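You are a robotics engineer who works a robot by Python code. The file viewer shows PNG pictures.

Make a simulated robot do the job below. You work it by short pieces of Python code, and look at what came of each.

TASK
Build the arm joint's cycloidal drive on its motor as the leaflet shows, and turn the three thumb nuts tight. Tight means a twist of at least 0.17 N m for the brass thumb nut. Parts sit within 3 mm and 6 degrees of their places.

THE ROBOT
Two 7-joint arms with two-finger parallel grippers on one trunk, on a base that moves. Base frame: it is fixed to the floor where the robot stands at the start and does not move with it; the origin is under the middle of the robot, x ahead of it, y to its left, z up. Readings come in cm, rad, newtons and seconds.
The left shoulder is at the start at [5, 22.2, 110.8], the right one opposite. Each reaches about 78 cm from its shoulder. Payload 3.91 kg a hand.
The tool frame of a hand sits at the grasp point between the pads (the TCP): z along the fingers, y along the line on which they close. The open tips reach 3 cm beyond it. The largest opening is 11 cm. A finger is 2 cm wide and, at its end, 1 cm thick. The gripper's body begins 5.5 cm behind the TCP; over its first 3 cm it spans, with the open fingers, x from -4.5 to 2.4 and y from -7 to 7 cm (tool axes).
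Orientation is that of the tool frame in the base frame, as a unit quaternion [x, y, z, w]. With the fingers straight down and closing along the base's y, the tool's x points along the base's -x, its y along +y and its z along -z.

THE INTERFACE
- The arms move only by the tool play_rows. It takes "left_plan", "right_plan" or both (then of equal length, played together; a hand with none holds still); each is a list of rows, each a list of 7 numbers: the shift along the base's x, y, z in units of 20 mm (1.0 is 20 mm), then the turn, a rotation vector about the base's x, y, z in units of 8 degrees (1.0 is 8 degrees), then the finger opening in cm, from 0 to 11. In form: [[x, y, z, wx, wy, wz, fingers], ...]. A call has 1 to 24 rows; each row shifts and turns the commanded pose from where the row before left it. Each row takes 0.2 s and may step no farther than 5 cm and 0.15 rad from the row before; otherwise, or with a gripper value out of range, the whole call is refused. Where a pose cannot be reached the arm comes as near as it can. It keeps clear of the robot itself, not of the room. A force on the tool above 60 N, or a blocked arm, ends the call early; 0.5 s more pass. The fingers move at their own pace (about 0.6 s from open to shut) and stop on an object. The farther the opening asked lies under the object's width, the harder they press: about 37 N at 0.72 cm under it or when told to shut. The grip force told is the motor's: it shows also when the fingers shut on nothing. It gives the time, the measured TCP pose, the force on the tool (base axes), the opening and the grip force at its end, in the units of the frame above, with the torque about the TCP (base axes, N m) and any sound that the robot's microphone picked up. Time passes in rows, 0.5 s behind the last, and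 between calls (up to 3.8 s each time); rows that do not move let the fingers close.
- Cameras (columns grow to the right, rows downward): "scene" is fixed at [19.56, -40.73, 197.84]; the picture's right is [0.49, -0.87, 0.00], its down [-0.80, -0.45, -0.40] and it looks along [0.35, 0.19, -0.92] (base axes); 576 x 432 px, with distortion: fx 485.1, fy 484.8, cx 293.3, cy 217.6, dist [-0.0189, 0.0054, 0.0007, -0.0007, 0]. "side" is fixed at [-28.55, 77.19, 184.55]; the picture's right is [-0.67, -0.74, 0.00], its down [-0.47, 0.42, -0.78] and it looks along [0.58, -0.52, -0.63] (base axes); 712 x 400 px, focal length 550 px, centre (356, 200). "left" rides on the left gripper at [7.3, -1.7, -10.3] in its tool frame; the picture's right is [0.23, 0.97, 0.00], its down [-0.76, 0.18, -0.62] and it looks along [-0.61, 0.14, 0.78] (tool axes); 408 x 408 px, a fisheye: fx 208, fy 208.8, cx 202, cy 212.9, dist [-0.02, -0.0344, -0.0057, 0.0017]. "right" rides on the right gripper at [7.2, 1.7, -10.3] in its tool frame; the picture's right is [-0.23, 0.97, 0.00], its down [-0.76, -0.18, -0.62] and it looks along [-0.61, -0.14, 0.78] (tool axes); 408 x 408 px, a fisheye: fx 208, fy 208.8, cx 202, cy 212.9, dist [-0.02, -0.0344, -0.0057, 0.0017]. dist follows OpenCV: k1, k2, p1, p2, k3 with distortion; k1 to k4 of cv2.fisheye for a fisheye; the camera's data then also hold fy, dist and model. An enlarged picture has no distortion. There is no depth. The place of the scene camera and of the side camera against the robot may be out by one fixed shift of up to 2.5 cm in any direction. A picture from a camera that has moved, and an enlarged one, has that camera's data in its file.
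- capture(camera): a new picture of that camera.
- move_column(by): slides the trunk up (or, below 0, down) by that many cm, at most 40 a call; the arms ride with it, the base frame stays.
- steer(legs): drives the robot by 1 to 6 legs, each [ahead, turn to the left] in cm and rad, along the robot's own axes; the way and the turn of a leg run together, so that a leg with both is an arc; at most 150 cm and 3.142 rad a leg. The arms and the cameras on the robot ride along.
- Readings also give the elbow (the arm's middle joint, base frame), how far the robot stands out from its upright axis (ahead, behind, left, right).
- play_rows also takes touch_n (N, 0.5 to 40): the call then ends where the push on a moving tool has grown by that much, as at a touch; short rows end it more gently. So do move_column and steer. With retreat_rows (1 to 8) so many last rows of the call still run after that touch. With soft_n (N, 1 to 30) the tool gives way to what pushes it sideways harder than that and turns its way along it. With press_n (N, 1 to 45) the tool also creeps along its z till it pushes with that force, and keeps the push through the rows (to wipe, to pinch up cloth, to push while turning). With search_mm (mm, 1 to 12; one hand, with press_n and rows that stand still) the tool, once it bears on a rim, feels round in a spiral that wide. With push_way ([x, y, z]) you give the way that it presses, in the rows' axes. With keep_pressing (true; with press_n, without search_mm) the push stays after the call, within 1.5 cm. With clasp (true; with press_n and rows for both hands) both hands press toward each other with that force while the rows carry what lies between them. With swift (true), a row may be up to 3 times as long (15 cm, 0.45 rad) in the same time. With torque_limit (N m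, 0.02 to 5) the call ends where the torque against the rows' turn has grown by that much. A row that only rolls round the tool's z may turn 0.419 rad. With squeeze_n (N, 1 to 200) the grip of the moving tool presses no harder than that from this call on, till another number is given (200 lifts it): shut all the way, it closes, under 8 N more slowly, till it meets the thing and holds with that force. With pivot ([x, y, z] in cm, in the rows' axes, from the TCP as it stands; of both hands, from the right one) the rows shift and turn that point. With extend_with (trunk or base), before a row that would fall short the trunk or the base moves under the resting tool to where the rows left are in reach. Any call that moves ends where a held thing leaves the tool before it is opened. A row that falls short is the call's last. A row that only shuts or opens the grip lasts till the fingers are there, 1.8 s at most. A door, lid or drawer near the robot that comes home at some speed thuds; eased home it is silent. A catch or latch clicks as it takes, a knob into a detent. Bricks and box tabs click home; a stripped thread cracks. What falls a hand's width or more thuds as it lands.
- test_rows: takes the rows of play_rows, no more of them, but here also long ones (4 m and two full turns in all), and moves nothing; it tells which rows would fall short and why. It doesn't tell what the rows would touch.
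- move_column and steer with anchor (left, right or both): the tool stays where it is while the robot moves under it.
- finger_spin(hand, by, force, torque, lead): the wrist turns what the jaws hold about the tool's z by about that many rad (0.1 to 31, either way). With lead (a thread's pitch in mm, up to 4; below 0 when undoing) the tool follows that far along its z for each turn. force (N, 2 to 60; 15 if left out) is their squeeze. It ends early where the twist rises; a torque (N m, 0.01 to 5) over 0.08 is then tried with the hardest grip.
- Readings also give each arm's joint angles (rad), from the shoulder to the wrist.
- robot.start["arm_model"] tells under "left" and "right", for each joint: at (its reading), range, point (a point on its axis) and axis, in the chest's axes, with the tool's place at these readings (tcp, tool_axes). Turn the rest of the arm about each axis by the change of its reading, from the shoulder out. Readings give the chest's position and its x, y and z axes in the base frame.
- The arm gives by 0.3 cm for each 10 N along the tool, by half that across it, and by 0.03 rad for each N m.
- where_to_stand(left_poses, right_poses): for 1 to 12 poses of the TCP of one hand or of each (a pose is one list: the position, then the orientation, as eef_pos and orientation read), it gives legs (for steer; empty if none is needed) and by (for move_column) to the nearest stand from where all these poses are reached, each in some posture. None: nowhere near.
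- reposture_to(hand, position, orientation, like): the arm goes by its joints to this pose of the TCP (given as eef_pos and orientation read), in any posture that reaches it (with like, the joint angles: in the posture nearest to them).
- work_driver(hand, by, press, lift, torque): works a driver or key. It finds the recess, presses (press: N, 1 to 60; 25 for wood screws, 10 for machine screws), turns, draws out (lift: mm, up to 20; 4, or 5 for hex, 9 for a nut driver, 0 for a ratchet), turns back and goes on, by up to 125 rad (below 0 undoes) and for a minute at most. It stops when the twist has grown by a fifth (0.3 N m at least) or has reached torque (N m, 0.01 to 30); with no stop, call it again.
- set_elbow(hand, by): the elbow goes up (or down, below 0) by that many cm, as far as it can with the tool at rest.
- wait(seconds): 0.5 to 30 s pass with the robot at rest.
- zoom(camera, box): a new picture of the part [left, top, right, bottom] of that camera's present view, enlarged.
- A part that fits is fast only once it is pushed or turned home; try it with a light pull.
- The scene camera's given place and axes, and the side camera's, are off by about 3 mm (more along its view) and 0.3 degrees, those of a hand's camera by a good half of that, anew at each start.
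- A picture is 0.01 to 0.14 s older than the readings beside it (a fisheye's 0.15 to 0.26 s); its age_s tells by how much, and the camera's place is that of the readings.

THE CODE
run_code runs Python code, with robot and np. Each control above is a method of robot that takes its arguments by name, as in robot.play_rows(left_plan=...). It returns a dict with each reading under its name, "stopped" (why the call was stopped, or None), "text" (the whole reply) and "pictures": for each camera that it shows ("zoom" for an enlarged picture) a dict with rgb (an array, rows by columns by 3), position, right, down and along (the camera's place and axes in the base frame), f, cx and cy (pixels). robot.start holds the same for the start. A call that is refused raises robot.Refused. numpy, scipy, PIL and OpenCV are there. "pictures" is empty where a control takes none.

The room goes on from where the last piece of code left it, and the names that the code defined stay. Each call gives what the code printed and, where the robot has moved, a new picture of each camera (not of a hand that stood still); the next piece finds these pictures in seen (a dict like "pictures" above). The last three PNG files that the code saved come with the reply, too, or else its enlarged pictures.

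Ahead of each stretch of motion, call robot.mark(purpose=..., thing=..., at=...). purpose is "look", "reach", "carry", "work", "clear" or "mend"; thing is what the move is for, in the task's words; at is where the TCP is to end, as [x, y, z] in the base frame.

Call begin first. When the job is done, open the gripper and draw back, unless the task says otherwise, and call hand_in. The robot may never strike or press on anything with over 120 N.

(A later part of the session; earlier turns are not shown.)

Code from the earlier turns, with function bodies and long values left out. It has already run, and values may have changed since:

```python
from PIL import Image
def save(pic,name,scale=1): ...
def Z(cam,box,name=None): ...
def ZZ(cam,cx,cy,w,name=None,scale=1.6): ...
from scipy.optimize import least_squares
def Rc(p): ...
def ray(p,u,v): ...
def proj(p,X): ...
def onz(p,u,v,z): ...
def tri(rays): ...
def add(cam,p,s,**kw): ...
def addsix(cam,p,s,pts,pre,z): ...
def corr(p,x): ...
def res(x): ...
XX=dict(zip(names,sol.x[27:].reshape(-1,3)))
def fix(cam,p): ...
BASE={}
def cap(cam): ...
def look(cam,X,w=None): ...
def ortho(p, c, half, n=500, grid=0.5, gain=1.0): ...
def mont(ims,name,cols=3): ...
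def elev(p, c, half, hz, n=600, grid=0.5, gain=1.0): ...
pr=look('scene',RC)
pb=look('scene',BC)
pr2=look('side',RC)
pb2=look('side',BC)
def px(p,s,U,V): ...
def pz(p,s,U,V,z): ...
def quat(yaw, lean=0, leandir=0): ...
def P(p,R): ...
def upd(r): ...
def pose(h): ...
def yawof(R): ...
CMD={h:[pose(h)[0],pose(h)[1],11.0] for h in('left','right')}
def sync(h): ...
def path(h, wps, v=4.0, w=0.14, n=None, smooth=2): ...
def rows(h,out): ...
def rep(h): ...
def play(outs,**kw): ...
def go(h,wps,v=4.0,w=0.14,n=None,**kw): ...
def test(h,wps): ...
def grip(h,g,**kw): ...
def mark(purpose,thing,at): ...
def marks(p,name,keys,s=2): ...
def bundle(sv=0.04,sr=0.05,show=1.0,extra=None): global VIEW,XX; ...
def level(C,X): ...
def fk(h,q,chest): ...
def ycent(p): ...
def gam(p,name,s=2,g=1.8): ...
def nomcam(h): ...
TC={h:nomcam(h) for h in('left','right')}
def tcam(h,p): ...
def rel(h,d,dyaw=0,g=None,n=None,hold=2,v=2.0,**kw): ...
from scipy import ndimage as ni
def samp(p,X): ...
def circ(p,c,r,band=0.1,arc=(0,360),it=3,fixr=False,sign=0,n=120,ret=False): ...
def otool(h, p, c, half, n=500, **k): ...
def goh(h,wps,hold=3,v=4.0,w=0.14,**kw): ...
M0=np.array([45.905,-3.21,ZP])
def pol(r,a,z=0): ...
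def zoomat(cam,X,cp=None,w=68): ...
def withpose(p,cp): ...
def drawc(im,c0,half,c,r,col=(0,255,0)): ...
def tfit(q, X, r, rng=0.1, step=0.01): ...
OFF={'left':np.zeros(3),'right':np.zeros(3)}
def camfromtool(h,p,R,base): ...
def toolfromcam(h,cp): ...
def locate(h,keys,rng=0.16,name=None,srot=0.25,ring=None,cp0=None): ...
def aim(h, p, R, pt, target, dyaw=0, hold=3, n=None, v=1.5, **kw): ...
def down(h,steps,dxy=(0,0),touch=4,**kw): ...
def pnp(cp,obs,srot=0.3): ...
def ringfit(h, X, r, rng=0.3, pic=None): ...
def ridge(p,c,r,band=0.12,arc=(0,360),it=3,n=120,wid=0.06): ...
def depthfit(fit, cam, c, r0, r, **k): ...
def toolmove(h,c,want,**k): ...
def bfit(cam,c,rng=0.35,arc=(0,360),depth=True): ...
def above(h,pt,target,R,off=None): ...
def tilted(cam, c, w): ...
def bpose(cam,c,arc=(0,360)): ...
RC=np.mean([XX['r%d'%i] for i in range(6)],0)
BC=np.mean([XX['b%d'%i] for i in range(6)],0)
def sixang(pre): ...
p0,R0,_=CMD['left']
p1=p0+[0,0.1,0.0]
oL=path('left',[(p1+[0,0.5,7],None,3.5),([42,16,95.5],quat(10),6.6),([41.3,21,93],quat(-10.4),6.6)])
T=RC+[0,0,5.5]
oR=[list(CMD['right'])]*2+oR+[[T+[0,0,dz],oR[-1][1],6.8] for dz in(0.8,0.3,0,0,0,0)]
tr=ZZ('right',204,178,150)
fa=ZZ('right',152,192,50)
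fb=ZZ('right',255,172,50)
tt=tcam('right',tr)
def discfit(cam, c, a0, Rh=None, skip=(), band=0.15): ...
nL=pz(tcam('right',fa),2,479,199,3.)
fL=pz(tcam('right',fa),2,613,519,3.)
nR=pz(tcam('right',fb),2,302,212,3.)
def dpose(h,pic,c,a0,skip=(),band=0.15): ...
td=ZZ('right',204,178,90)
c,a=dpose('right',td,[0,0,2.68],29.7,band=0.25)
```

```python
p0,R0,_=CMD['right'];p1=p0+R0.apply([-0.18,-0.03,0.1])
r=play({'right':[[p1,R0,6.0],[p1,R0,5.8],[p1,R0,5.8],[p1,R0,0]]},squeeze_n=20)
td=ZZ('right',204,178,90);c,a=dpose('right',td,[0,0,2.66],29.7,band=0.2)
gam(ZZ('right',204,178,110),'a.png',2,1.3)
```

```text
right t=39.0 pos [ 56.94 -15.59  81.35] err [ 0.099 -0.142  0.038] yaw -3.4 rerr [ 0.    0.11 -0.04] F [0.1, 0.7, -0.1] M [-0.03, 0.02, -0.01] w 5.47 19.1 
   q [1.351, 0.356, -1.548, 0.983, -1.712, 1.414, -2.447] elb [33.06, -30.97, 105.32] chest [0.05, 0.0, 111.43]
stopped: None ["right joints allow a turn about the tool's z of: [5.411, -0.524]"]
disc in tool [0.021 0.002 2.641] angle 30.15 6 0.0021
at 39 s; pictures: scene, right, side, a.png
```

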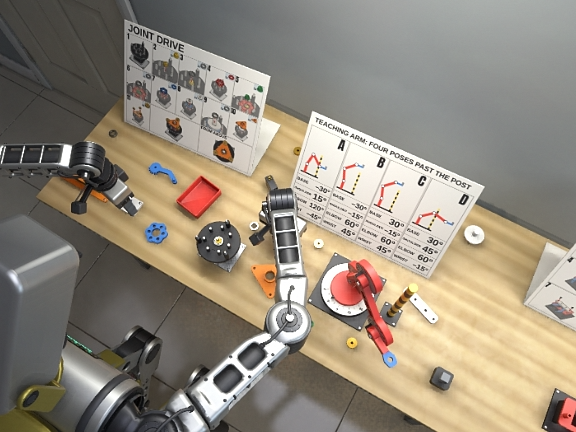

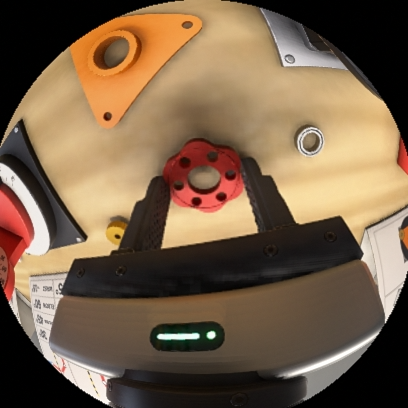

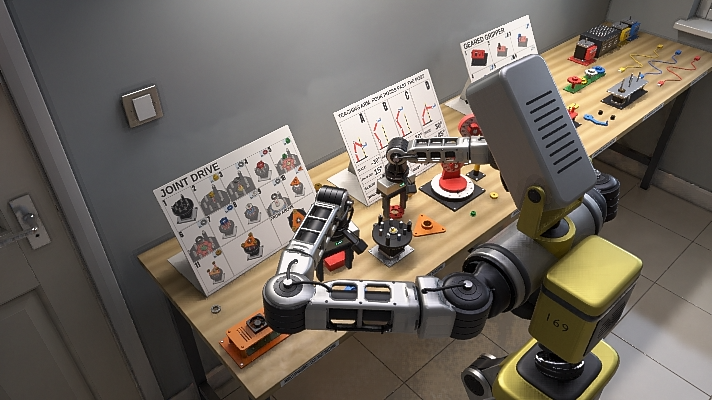

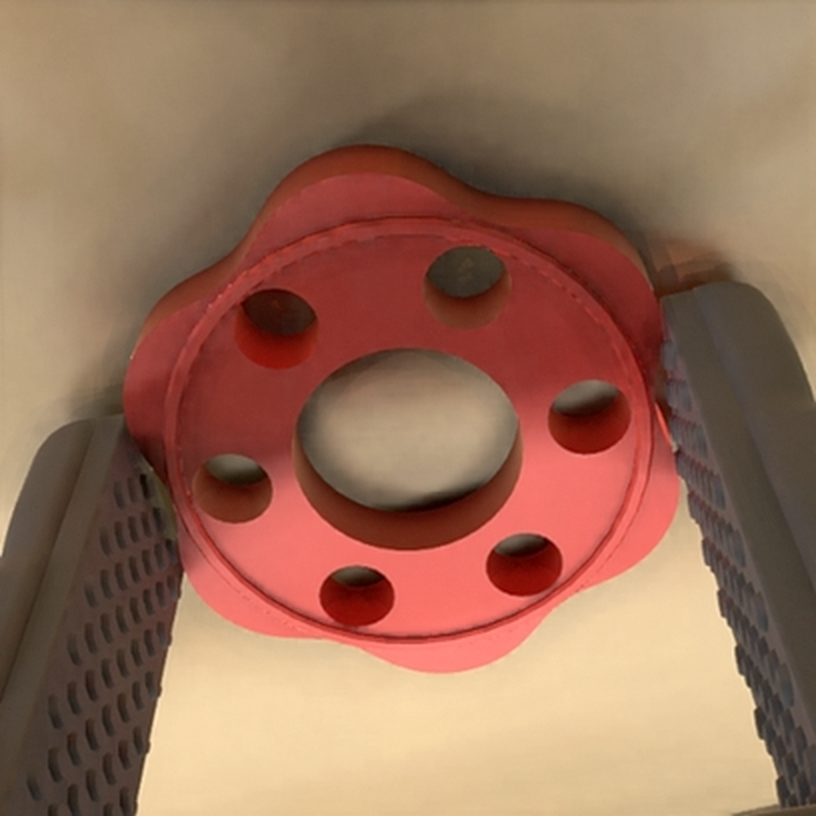

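```python
BR1=M0+[-0.04,-0.2,-1.22]
ims=[]
for cn in('scene','side'):
    q=look(cn,M0);z=BR1+[0,0,0.07];c_=bfit(q,z,0.2,depth=False);c2=circ(q,z+[0,0,.08],0.712,0.08);print(cn,c_[0]-M0,c_[1:],c2[0]-M0,c2[1:]);ims.append(ortho(q,z,1.6))
cap('left');cpL=camfromtool('left',CMD['left'][0]-OFF['left'],CMD['left'][1],BASE['left']);print(proj(cpL,M0))
ql=zoomat('left',M0,cpL,50);ims.append(Image.fromarray(np.asarray(ql['rgb']).astype(np.uint8)).resize((500,500)))
mont(ims,'a.png')
def outline(cam,c,a0):
    a=np.radians(a0+np.arange(0,360,2.));e=np.c_[np.cos(a),np.sin(a),0*a];t=np.linspace(2.56,3.15,119)
    I=samp(cam,np.array(c)+e[:,None,:]*t[None,:,None]);G=np.linalg.norm(ni.gaussian_filter1d(I,2,axis=1,order=1),axis=2);return t[G.argmax(1)]
pro=outline(fix('scene',pr['raw']),[56.701,-15.497,78.711],26.73).reshape(6,30);print(np.median(pro,0))
```

```text
scene [-0.081 -0.224 -1.15 ] (0.9805, 1.0) [-0.066 -0.182 -1.07 ] (0.7193, 0.75)
side [-0.077 -0.242 -1.15 ] (0.9819, 0.92) [-0.033 -0.247 -1.07 ] (0.726, 0.84)
[[ 22.799 200.091]]
[2.612 2.615 2.623 2.633 2.683 2.67  2.785 2.715 2.85  2.895 2.935 2.962 2.797 2.992 2.805 2.808 2.803 2.798 2.792 2.772 2.933 2.9   2.865 2.83  2.753 2.73
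 2.662 2.65  2.633 2.62 ]
at 39 s; pictures: a.png
```

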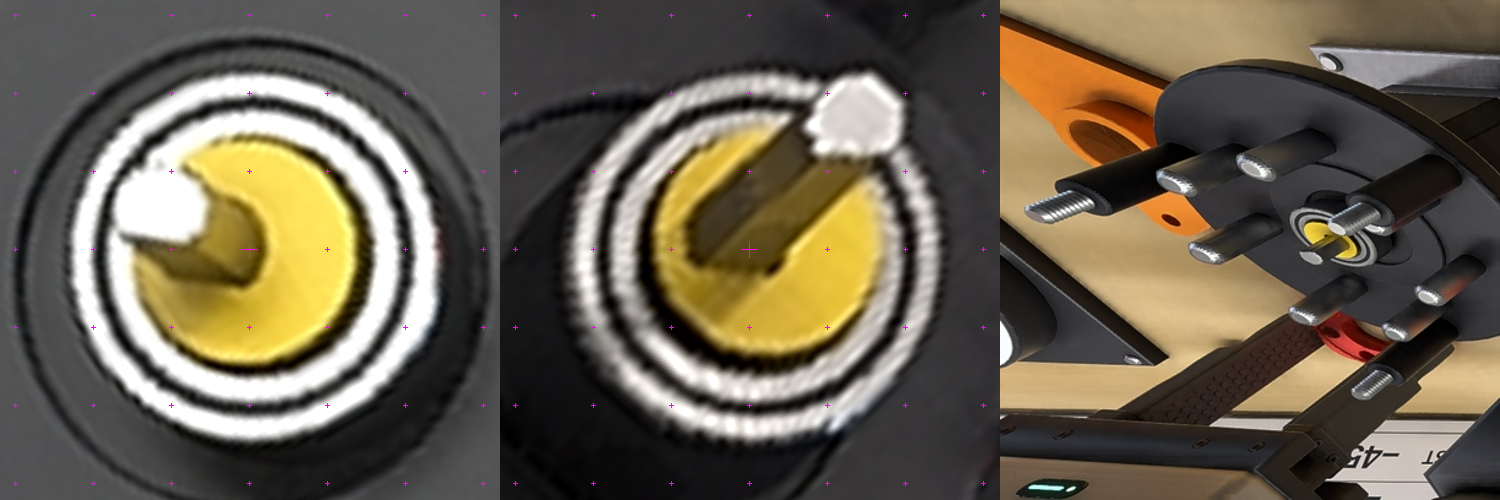

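```python
ptD=c.copy();BR1=M0+[-0.05,-0.225,-1.22]
p0,R0,_=CMD['right'];R1=quat(2.3)
OFF['right']=np.array([0.05,0.0,0.0])
T=above('right',ptD,[BR1[0],BR1[1],86.76+0.5+0.8],R1)
mark('carry','red cycloidal disc',[T[0],T[1],89.85])
o=path('right',[(p0+[0,0,5],None,None),([54,-12.5,93.5],None,None),(T+[0.5,-0.5,3.8],R1,None),(T+[0,0,2],None,None)],v=3.2)
o+=[[T+[0,0,dz],R1,0] for dz in(1.3,0.8,0.4,0.15,0,0,0,0)]
r=play({'right':o})
td=ZZ('right',204,178,90);ptD,aD=dpose('right',td,ptD,30.1,band=0.1)
gam(ZZ('right',204,170,170),'a.png',3,1.3)
```

```text
right t=42.9 pos [46.05 -3.41 90.74] err [0.124 0.026 0.039] yaw 2.5 rerr [ 0.   -0.11  0.22] F [0.0, 0.0, -0.6] M [-0.02, 0.05, -0.02] w 5.47 19.0 
   q [1.485, 0.318, -1.51, 1.525, -1.653, 1.6, -1.981] elb [33.81, -29.81, 109.12] chest [0.05, 0.0, 111.43]
stopped: None ["right joints allow a turn about the tool's z of: [5.061, -0.873]"]
disc in tool [ 0.02  -0.001  2.643] angle 30.16 6 0.002
at 43 s; pictures: scene, right, side, a.png
```

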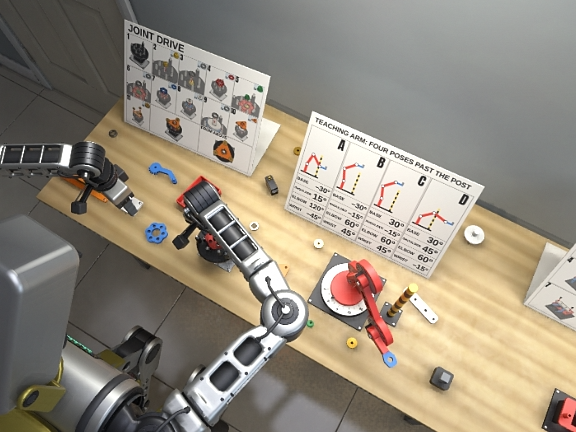

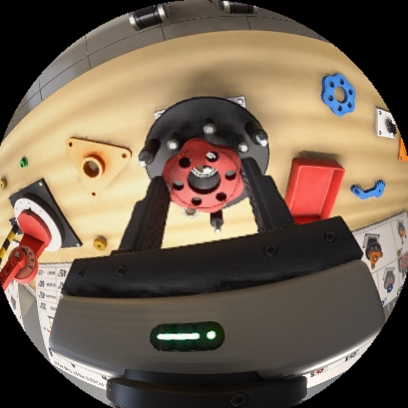

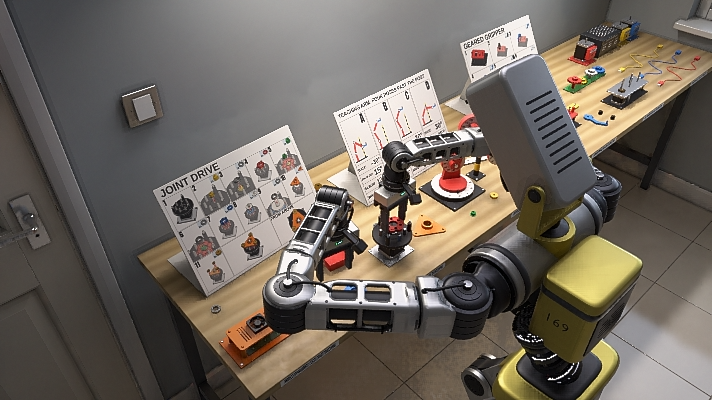

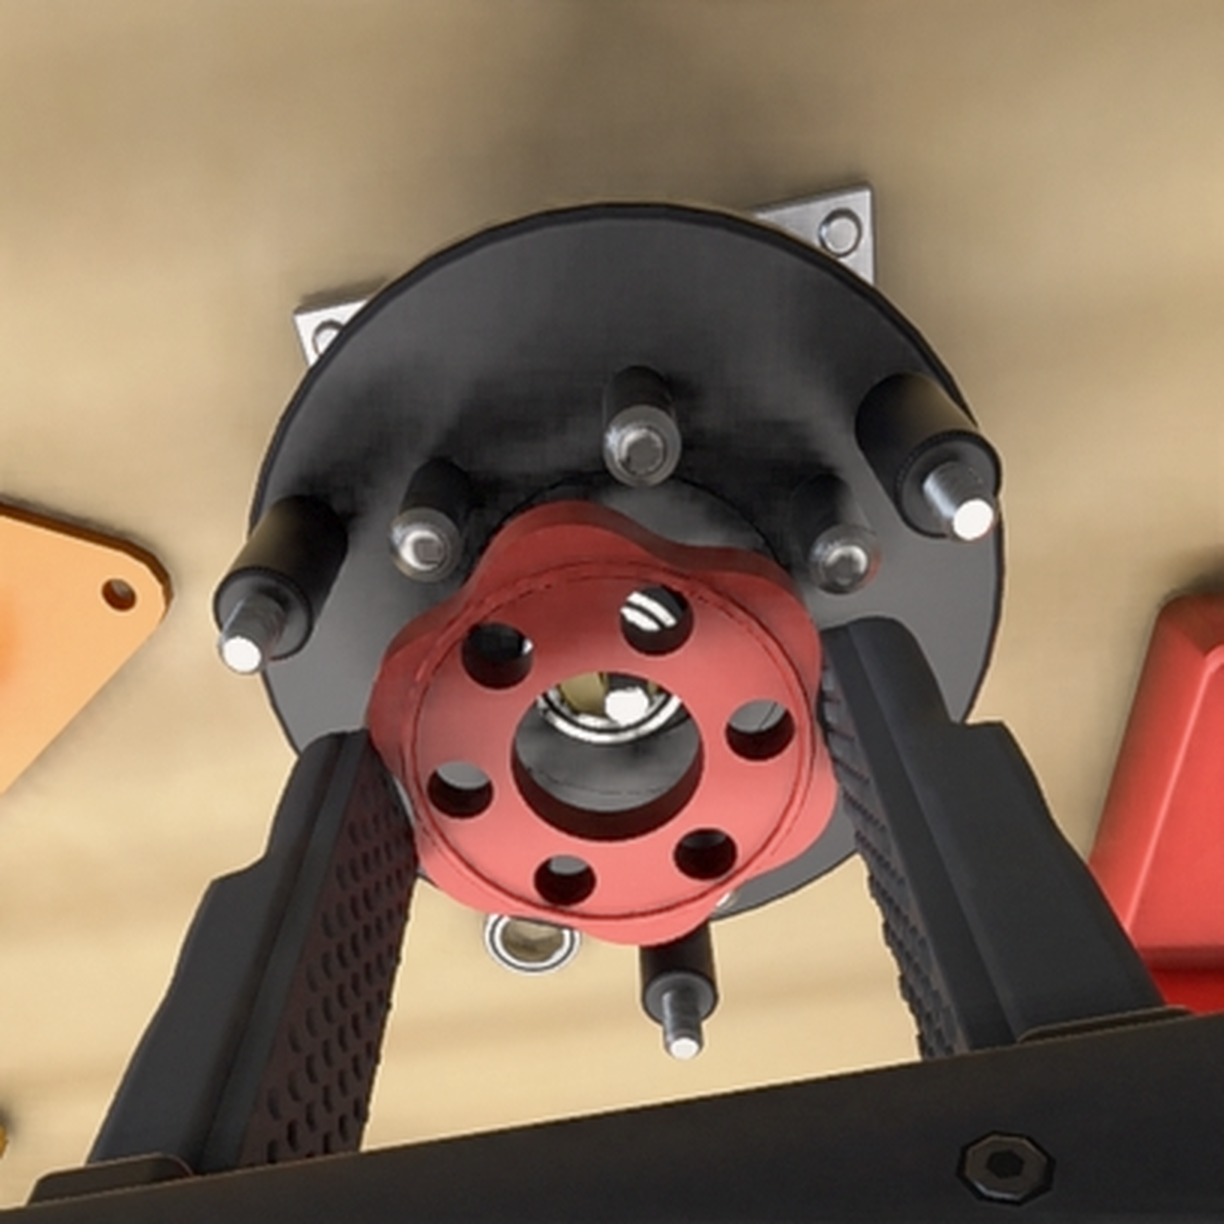

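```python
KR=['p3','p4','p5','A','B','C']
cp,p,R=locate('right',KR,rng=0.3,name='b.png')
def dworld(p,R,pt,a):
    v=R.apply(pol(1,a));return p+R.apply(pt)-M0,np.degrees(np.arctan2(v[1],v[0]))%60
print('disc',dworld(p,R,ptD,aD),'tilt',np.degrees(np.arcsin(R.apply([0,0,1])[:2])))
q=withpose(td,cp);print('bearing',ridge(q,BR1,0.98,0.1,arc=(-60,60)))
def seal(q,c,arcs):
    c=np.array(c,float);Q=[]
    for arc in arcs:
        a=np.radians(np.arange(*arc,2.));e=np.c_[np.cos(a),np.sin(a),0*a];t=0.98+np.linspace(-.09,.09,61)
        I=ni.gaussian_filter(samp(q,c+e[:,None,:]*t[None,:,None]).mean(2),(1,8));j=I.argmin(1);ok=(j>0)&(j<60);Q+=list((c+e*t[j][:,None])[ok,:2])
    Q=np.array(Q);s=least_squares(lambda x:np.linalg.norm(Q-x,axis=1)-0.98,c[:2],loss='cauchy',f_scale=.01);return np.r_[s.x,c[2]]
b=seal(q,BR1,[(-55,55),(150,175)]);print(b-M0)
mont([drawc(ortho(q,BR1,1.6,600),BR1,1.6,b,0.98)],'a.png')
```

```text
dropped 2
  dropped 2
locate rms 0.19 max 0.38 tool [45.982 -3.484 90.57 ] cmd-true [-0.055  0.048  0.132] rot err [-0.162 -0.112  0.01 ]
disc (array([ 0.062, -0.284,  1.167]), np.float64(32.14965169138131)) tilt [ 0.112 -0.162]
bearing (array([45.842, -3.458, 85.54 ]), 0.9928, 0.97)
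[-0.054 -0.248 -1.22 ]
at 43 s; pictures: b.png, a.png
```

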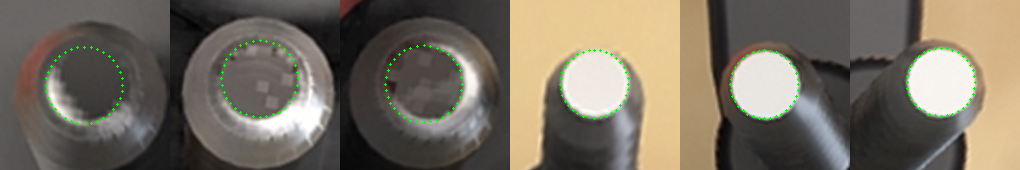

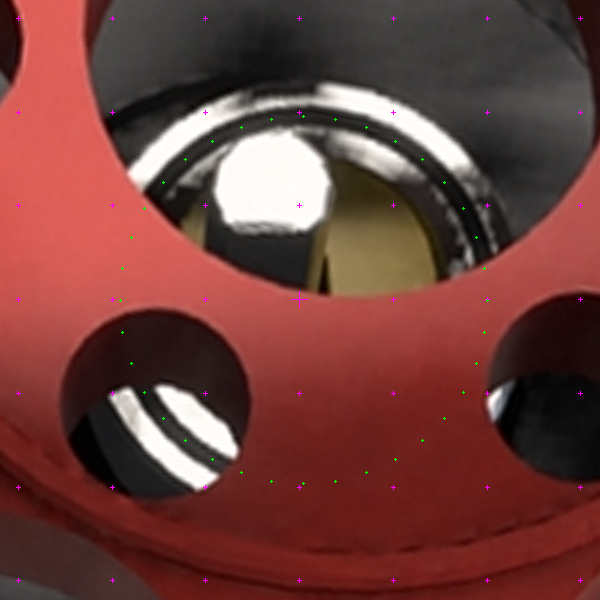

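```python
t_=np.linspace(0,2*np.pi,1440,endpoint=False)
EP=3.3*np.exp(1j*t_)-0.2*np.exp(7j*t_)   # pin-centre curve in the disc frame, valley at angle 0
PINS=np.array([3.3*np.exp(1j*np.radians(270+k*360/7)) for k in range(7)])
def gaps(cx,cy,valley):
    q=(PINS-(cx+1j*cy))*np.exp(-1j*np.radians(valley));out=[]
    for z in q:
        j=np.abs(EP-z).argmin();out.append(np.abs(EP[j]-z)*np.sign(abs(z)-abs(EP[j]))+0.06)
    return np.array(out)
for v in(30,31,32,33,34):print(v,gaps(-0.05,-0.23,v))
r=aim('right',p,R,ptD,M0+[-0.05+0.04,-0.23-0.02,0.8+0.1],n=2,hold=3)
cp,p,R=locate('right',KR,rng=0.2,name='b.png')
print('disc',dworld(p,R,ptD,aD))
td=ZZ('right',204,178,90);q=withpose(td,cp);print(seal(q,BR1,[(-55,55)])-M0)
gam(td,'a.png',2,1.3)
```

```text
30 [0.028 0.101 0.118 0.105 0.074 0.035 0.004]
31 [0.03  0.081 0.101 0.1   0.082 0.054 0.024]
32 [0.027 0.066 0.085 0.096 0.091 0.075 0.042]
33 [0.018 0.039 0.072 0.093 0.101 0.093 0.058]
34 [0.006 0.018 0.05  0.092 0.113 0.114 0.071]
move [-0.072  0.034 -0.267]
right t=44.0 pos [46.03 -3.37 90.62] err [0.176 0.032 0.185] yaw 2.5 rerr [ 0.   -0.11  0.22] F [0.0, -0.9, -1.0] M [-0.01, -0.03, -0.01] w 5.47 18.8 
   q [1.482, 0.318, -1.513, 1.524, -1.656, 1.597, -1.981] elb [33.83, -29.57, 108.95] chest [0.05, 0.0, 111.43]
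stopped: None ["right joints allow a turn about the tool's z of: [5.061, -0.873]"]
  dropped 2
  dropped 2
locate rms 0.28 max 0.60 tool [45.979 -3.475 90.363] cmd-true [-0.124  0.073  0.072] rot err [-0.143 -0.01  -0.049]
disc (array([ 0.054, -0.274,  0.96 ]), np.float64(32.09030879959104))
[-0.061 -0.246 -1.22 ]
at 44 s; pictures: scene, side, b.png, a.png
```

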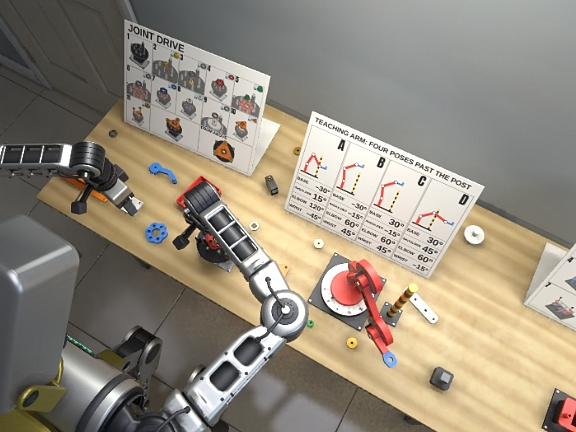

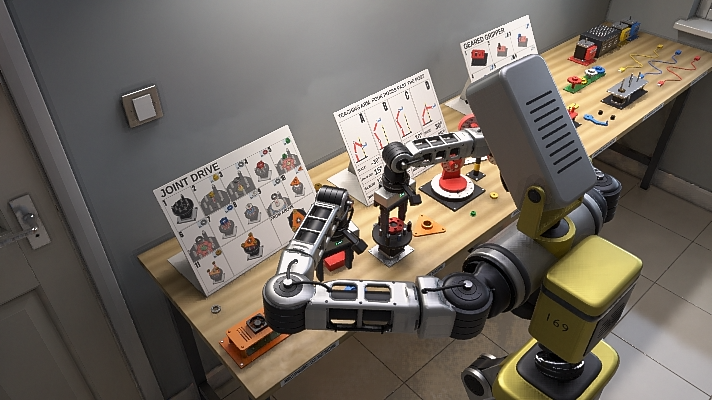

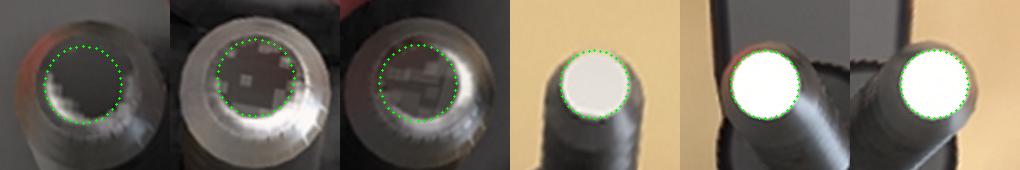

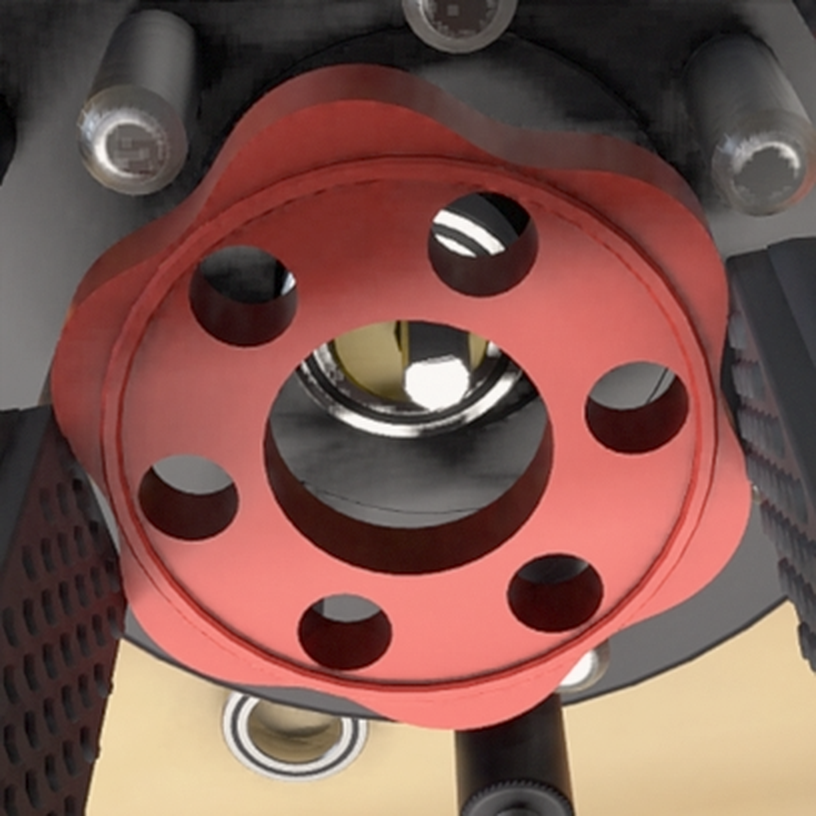

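```python
p0,R0,g=CMD['right'];d=np.array([-0.105,0.045,0])
r=play({'right':[[p0+d+[0,0,-z],R0,0] for z in(0.03,0.1,0.2,0.3,0.36,0.36,0.36)]},touch_n=3)
cp,p,R=locate('right',KR,rng=0.2)
td=ZZ('right',204,178,90);ptD,aD=dpose('right',td,ptD,30.1,band=0.1)
print('disc',dworld(p,R,ptD,aD))
q=withpose(td,cp);print(seal(q,BR1,[(-55,55)])-M0)
gam(td,'a.png',2,1.3)
mont([elev(look('side',M0),M0,5,2.5,1000,gain=1.3)],'b.png')
```

```text
right t=45.8 pos [45.72 -3.29 90.13] err [-0.029  0.067  0.055] yaw 2.5 rerr [ 0.   -0.11  0.22] F [1.4, -0.6, 1.3] M [-0.02, 0.0, -0.01] w 5.47 19.0 
   q [1.475, 0.314, -1.518, 1.527, -1.663, 1.59, -1.976] elb [33.61, -29.11, 109.0] chest [0.06, -0.01, 111.43]
stopped: None ["right joints allow a turn about the tool's z of: [5.061, -1.047]"]
  dropped 2
  dropped 2
locate rms 0.59 max 1.35 tool [45.823 -3.331 90.037] cmd-true [-0.074 -0.027  0.037] rot err [-0.009  0.038  0.058]
disc in tool [ 0.021 -0.001  2.641] angle 30.17 6 0.002
disc (array([-0.105, -0.123,  0.636]), np.float64(32.189669738928245))
[-0.069 -0.235 -1.22 ]
at 46 s; pictures: scene, right, side, a.png, b.png
```

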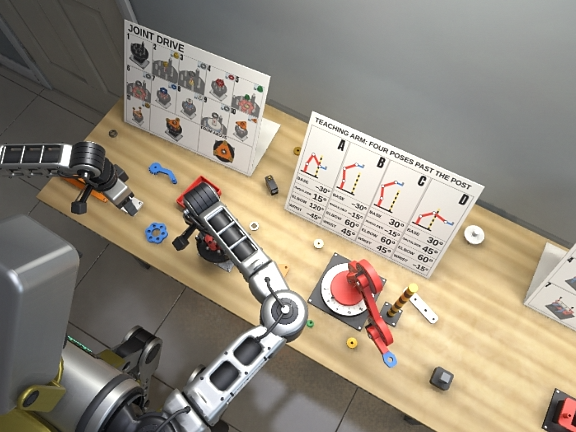

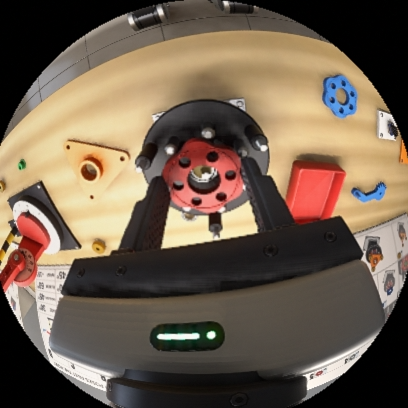

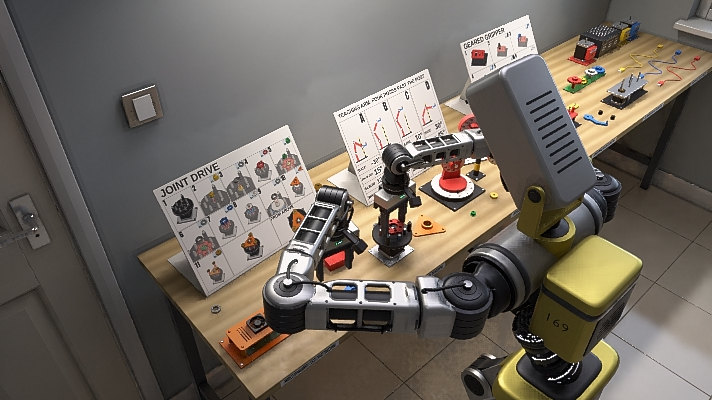

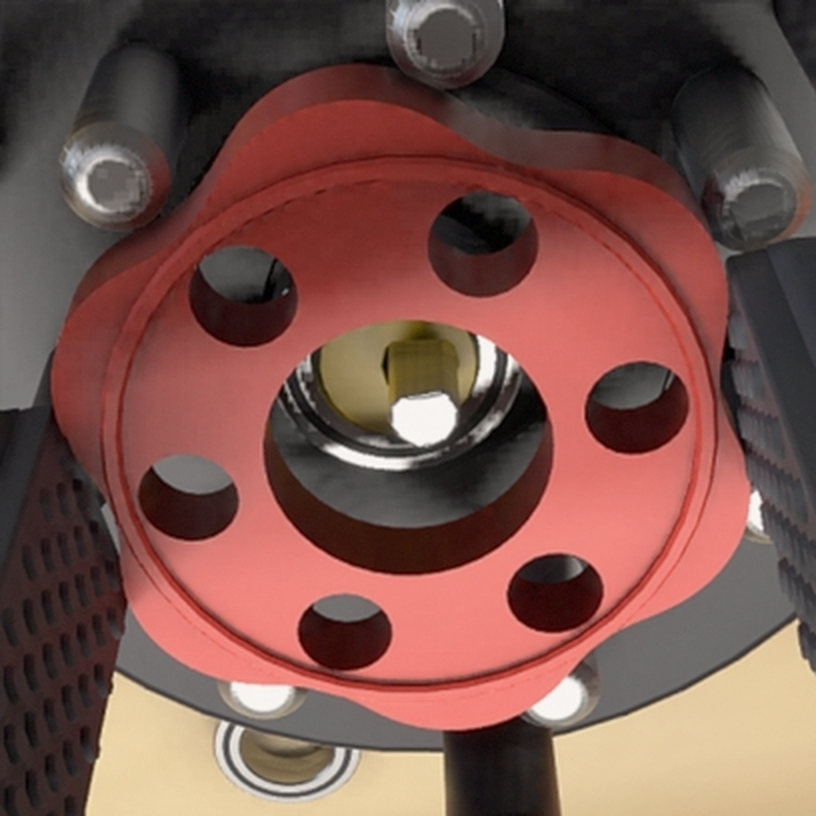

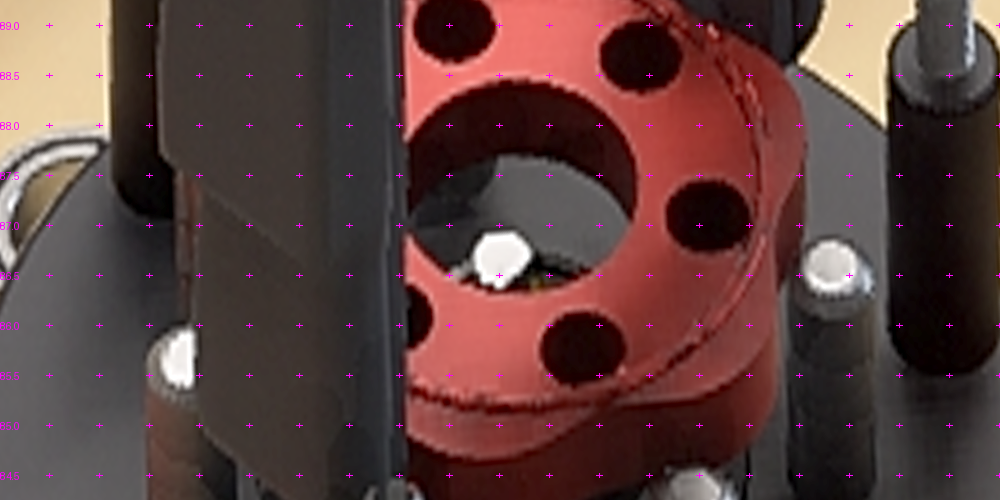

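```python
p0,R0,g=CMD['right'];d=np.array([0.035,-0.07,0])
r=play({'right':[[p0+d+[0,0,-z],R0,0] for z in(0.0,0.08,0.16,0.24,0.24,0.24,0.24)]},touch_n=3)
cp,p,R=locate('right',['p1','p7','A','B','C'],rng=0.2,name='b.png')
td=ZZ('right',204,178,90);ptD,aD=dpose('right',td,ptD,30.1,band=0.1)
print('disc',dworld(p,R,ptD,aD))
q=withpose(td,cp);print(seal(q,BR1,[(-70,70)])-M0)
gam(td,'a.png',2,1.3)
```

```text
right t=47.4 pos [45.76 -3.35 90.02] err [-0.024  0.077  0.185] yaw 2.5 rerr [ 0.   -0.11  0.22] F [0.9, 0.8, -0.2] M [-0.02, -0.02, 0.01] w 5.47 18.7 
   q [1.473, 0.316, -1.518, 1.527, -1.665, 1.588, -1.976] elb [33.82, -29.74, 108.6] chest [0.05, 0.0, 111.43]
stopped: stopped in row 5 (right hand): the force on the tool changed by as much as was asked; the commanded pose now lies on the row's line, as far along as the tool got ["right joints allow a turn about the tool's z of: [5.061, -0.873]", "stopped in row 5 (right hand): the force on the tool changed by as much as was asked; the commanded pose now lies on the row's line, as far along as the tool got"]
  dropped 1
locate rms 0.15 max 0.25 tool [45.835 -3.408 89.856] cmd-true [-0.075  0.058  0.164] rot err [ 0.119  0.088 -0.184]
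disc in tool [ 0.02  -0.001  2.643] angle 30.17 6 0.002
disc (array([-0.088, -0.194,  0.453]), np.float64(32.165975839293))
[-0.055 -0.23  -1.22 ]
at 47 s; pictures: scene, side, b.png, a.png
```

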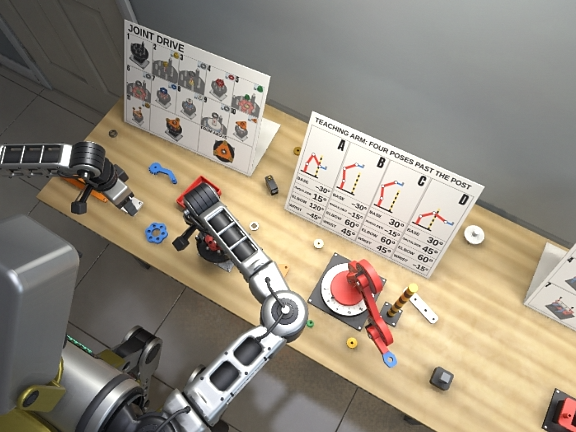

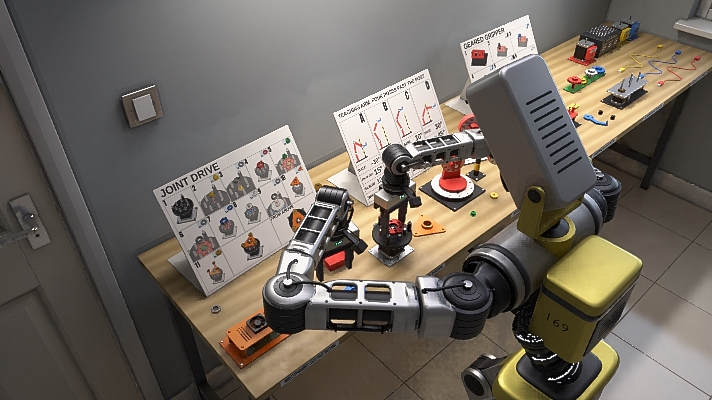

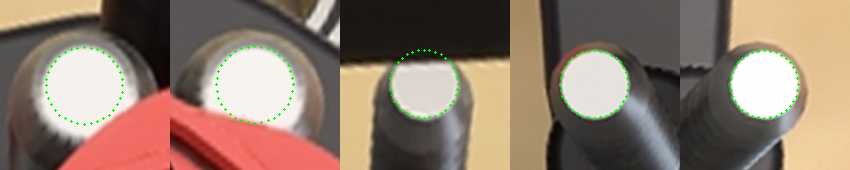

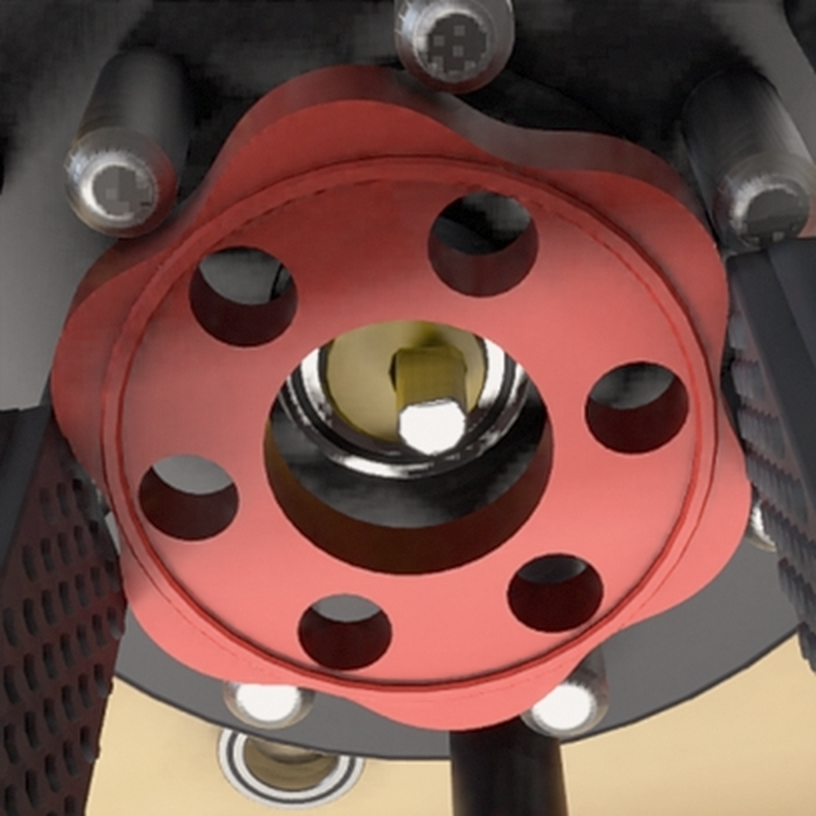

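```python
r=rel('right',[0.045,-0.035,0],n=1,hold=2)
cp,p,R=locate('right',['p1','p7','B','C'],rng=0.2)
td=ZZ('right',204,178,90)
print('disc',dworld(p,R,ptD,aD))
q=withpose(td,cp);print(seal(q,BR1,[(-70,70)])-M0)
gam(td,'a.png',1.5,1.3)
```

```text
right t=48.0 pos [45.76 -3.35 90.02] err [-0.045  0.035  0.   ] yaw 2.5 rerr [0. 0. 0.] F [1.0, 0.6, -0.5] M [-0.03, -0.02, -0.02] w 5.47 19.1 
   q [1.473, 0.316, -1.518, 1.527, -1.665, 1.588, -1.976] elb [33.82, -29.74, 108.6] chest [0.05, 0.0, 111.43]
stopped: None ["right joints allow a turn about the tool's z of: [5.061, -0.873]"]
locate rms 1.47 max 2.91 tool [45.834 -3.409 89.868] cmd-true [-0.029  0.024  0.152] rot err [0.407 0.323 0.097]
disc (array([-0.1  , -0.181,  0.465]), np.float64(32.44808490115548))
[-0.07  -0.209 -1.22 ]
at 48 s; pictures: scene, side, a.png
```

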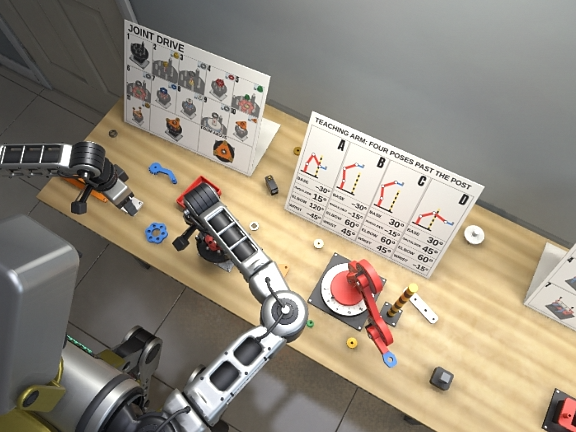

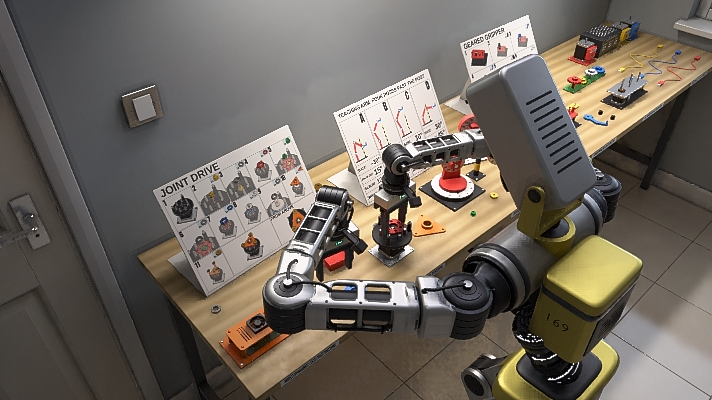

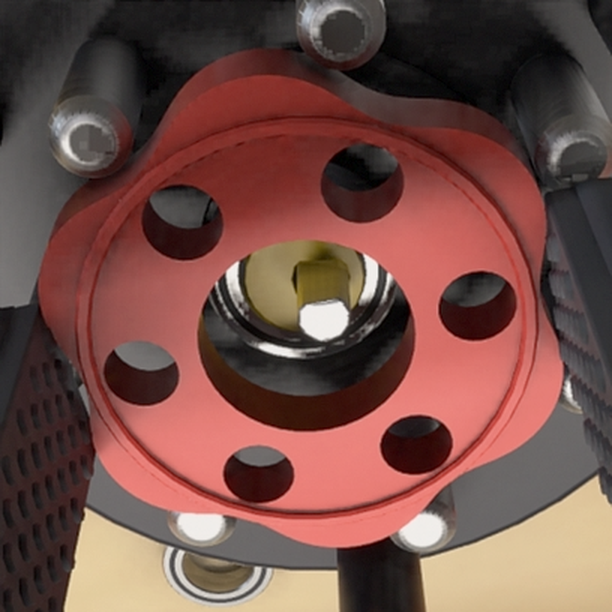

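```python
mark('clear','red cycloidal disc',CMD['right'][0])
r=play({'right':[[CMD['right'][0],CMD['right'][1],6.1]]*3})
td=ZZ('right',204,172,100);gam(td,'a.png',2,1.3)
mont([elev(look('side',M0),M0,5,2.5,1000,gain=1.3)],'b.png')
```

```text
right t=49.0 pos [45.85 -3.48 89.98] err [ 0.045 -0.095 -0.04 ] yaw 2.5 rerr [0. 0. 0.] F [-0.5, 0.5, 0.4] M [-0.01, 0.0, 0.0] w 6.06 0.0 
   q [1.473, 0.319, -1.518, 1.527, -1.665, 1.588, -1.979] elb [33.72, -29.82, 108.78] chest [0.05, 0.0, 111.43]
stopped: None ["right joints allow a turn about the tool's z of: [5.061, -0.873]"]
at 49 s; pictures: scene, right, side, a.png, b.png
```

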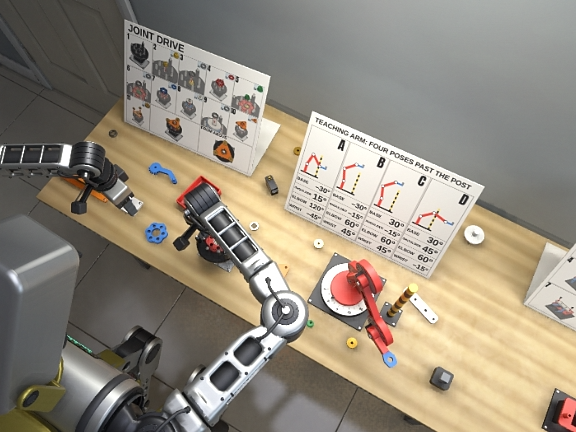

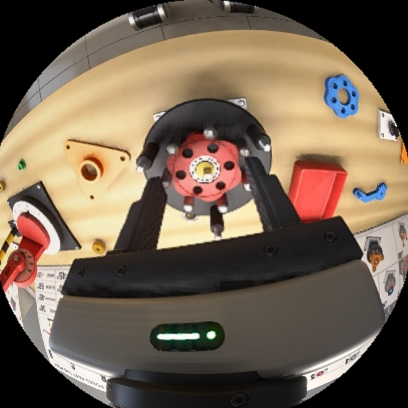

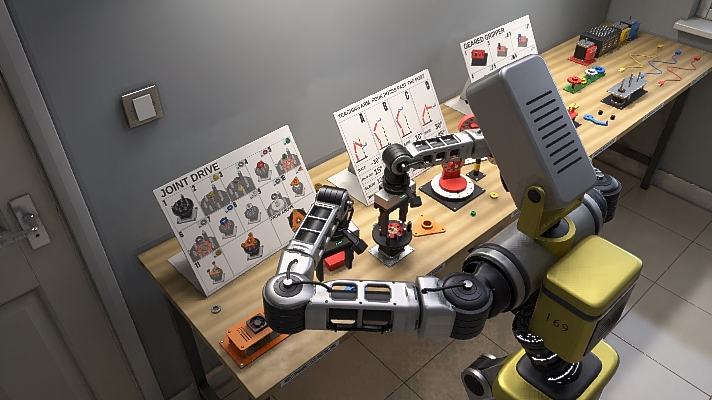

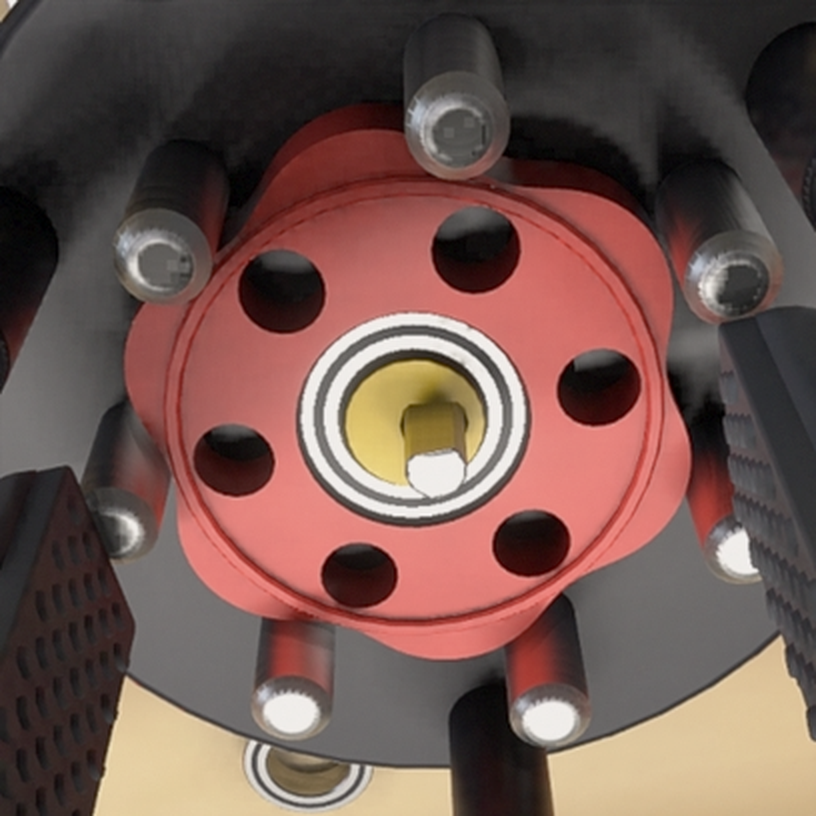

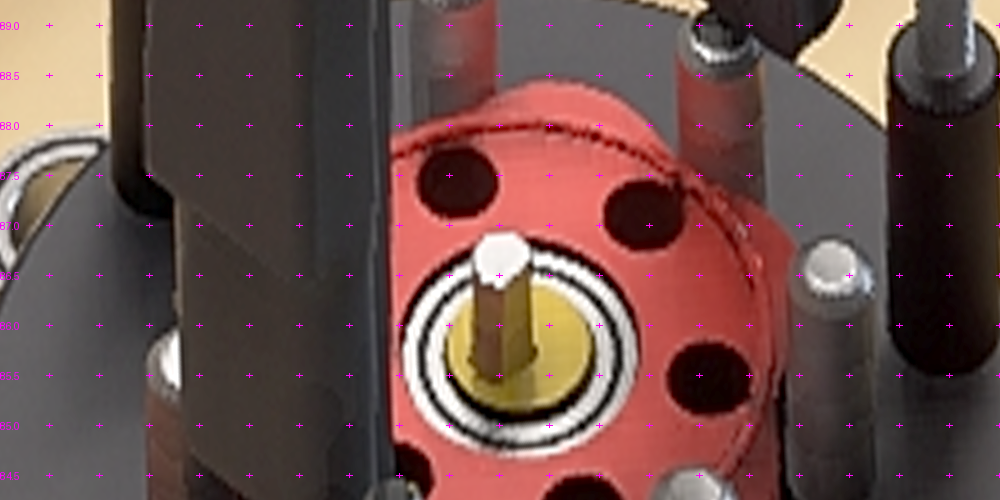

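```python
cp,p,R=locate('right',['p1','p7','p3','p5','B','C'],rng=0.2)
c,a=dpose('right',td,R.inv().apply(M0+[-.06,-.22,-1.2]-p),30.1,band=0.2);print('red',dworld(p,R,c,a))
q=withpose(ZZ('right',205,172,68),cp)
print('bearing',bfit(q,BR1,0.15)[0]-M0,'cam',circ(q,M0+[-.05,-.2,-1.13],0.712,0.06,arc=(120,330))[0]-M0)
mont([ortho(q,M0+[0,0,-.15],0.6,500,grid=0),ortho(q,M0+[0,0,-1.13],1.2,500,grid=0)],'a.png')
ta=fix('scene',ZZ('scene',372,320,110,'b.png',2))
tb_=camfromtool('right',p,R,ZZ('right',45,245,90,'c.png',2.5))
```

```text
dropped 2
  dropped 2
locate rms 0.05 max 0.08 tool [45.889 -3.498 89.855] cmd-true [-0.084  0.113  0.165] rot err [-0.023  0.058 -0.208]
disc in tool [0.04  0.081 4.217] angle 30.71 6 0.0004
red (array([-0.055, -0.21 , -1.122]), np.float64(31.60563065241169))
bearing [-0.078 -0.203 -1.183] cam [-0.024 -0.192 -1.13 ]
at 49 s; pictures: a.png, b.png, c.png
```

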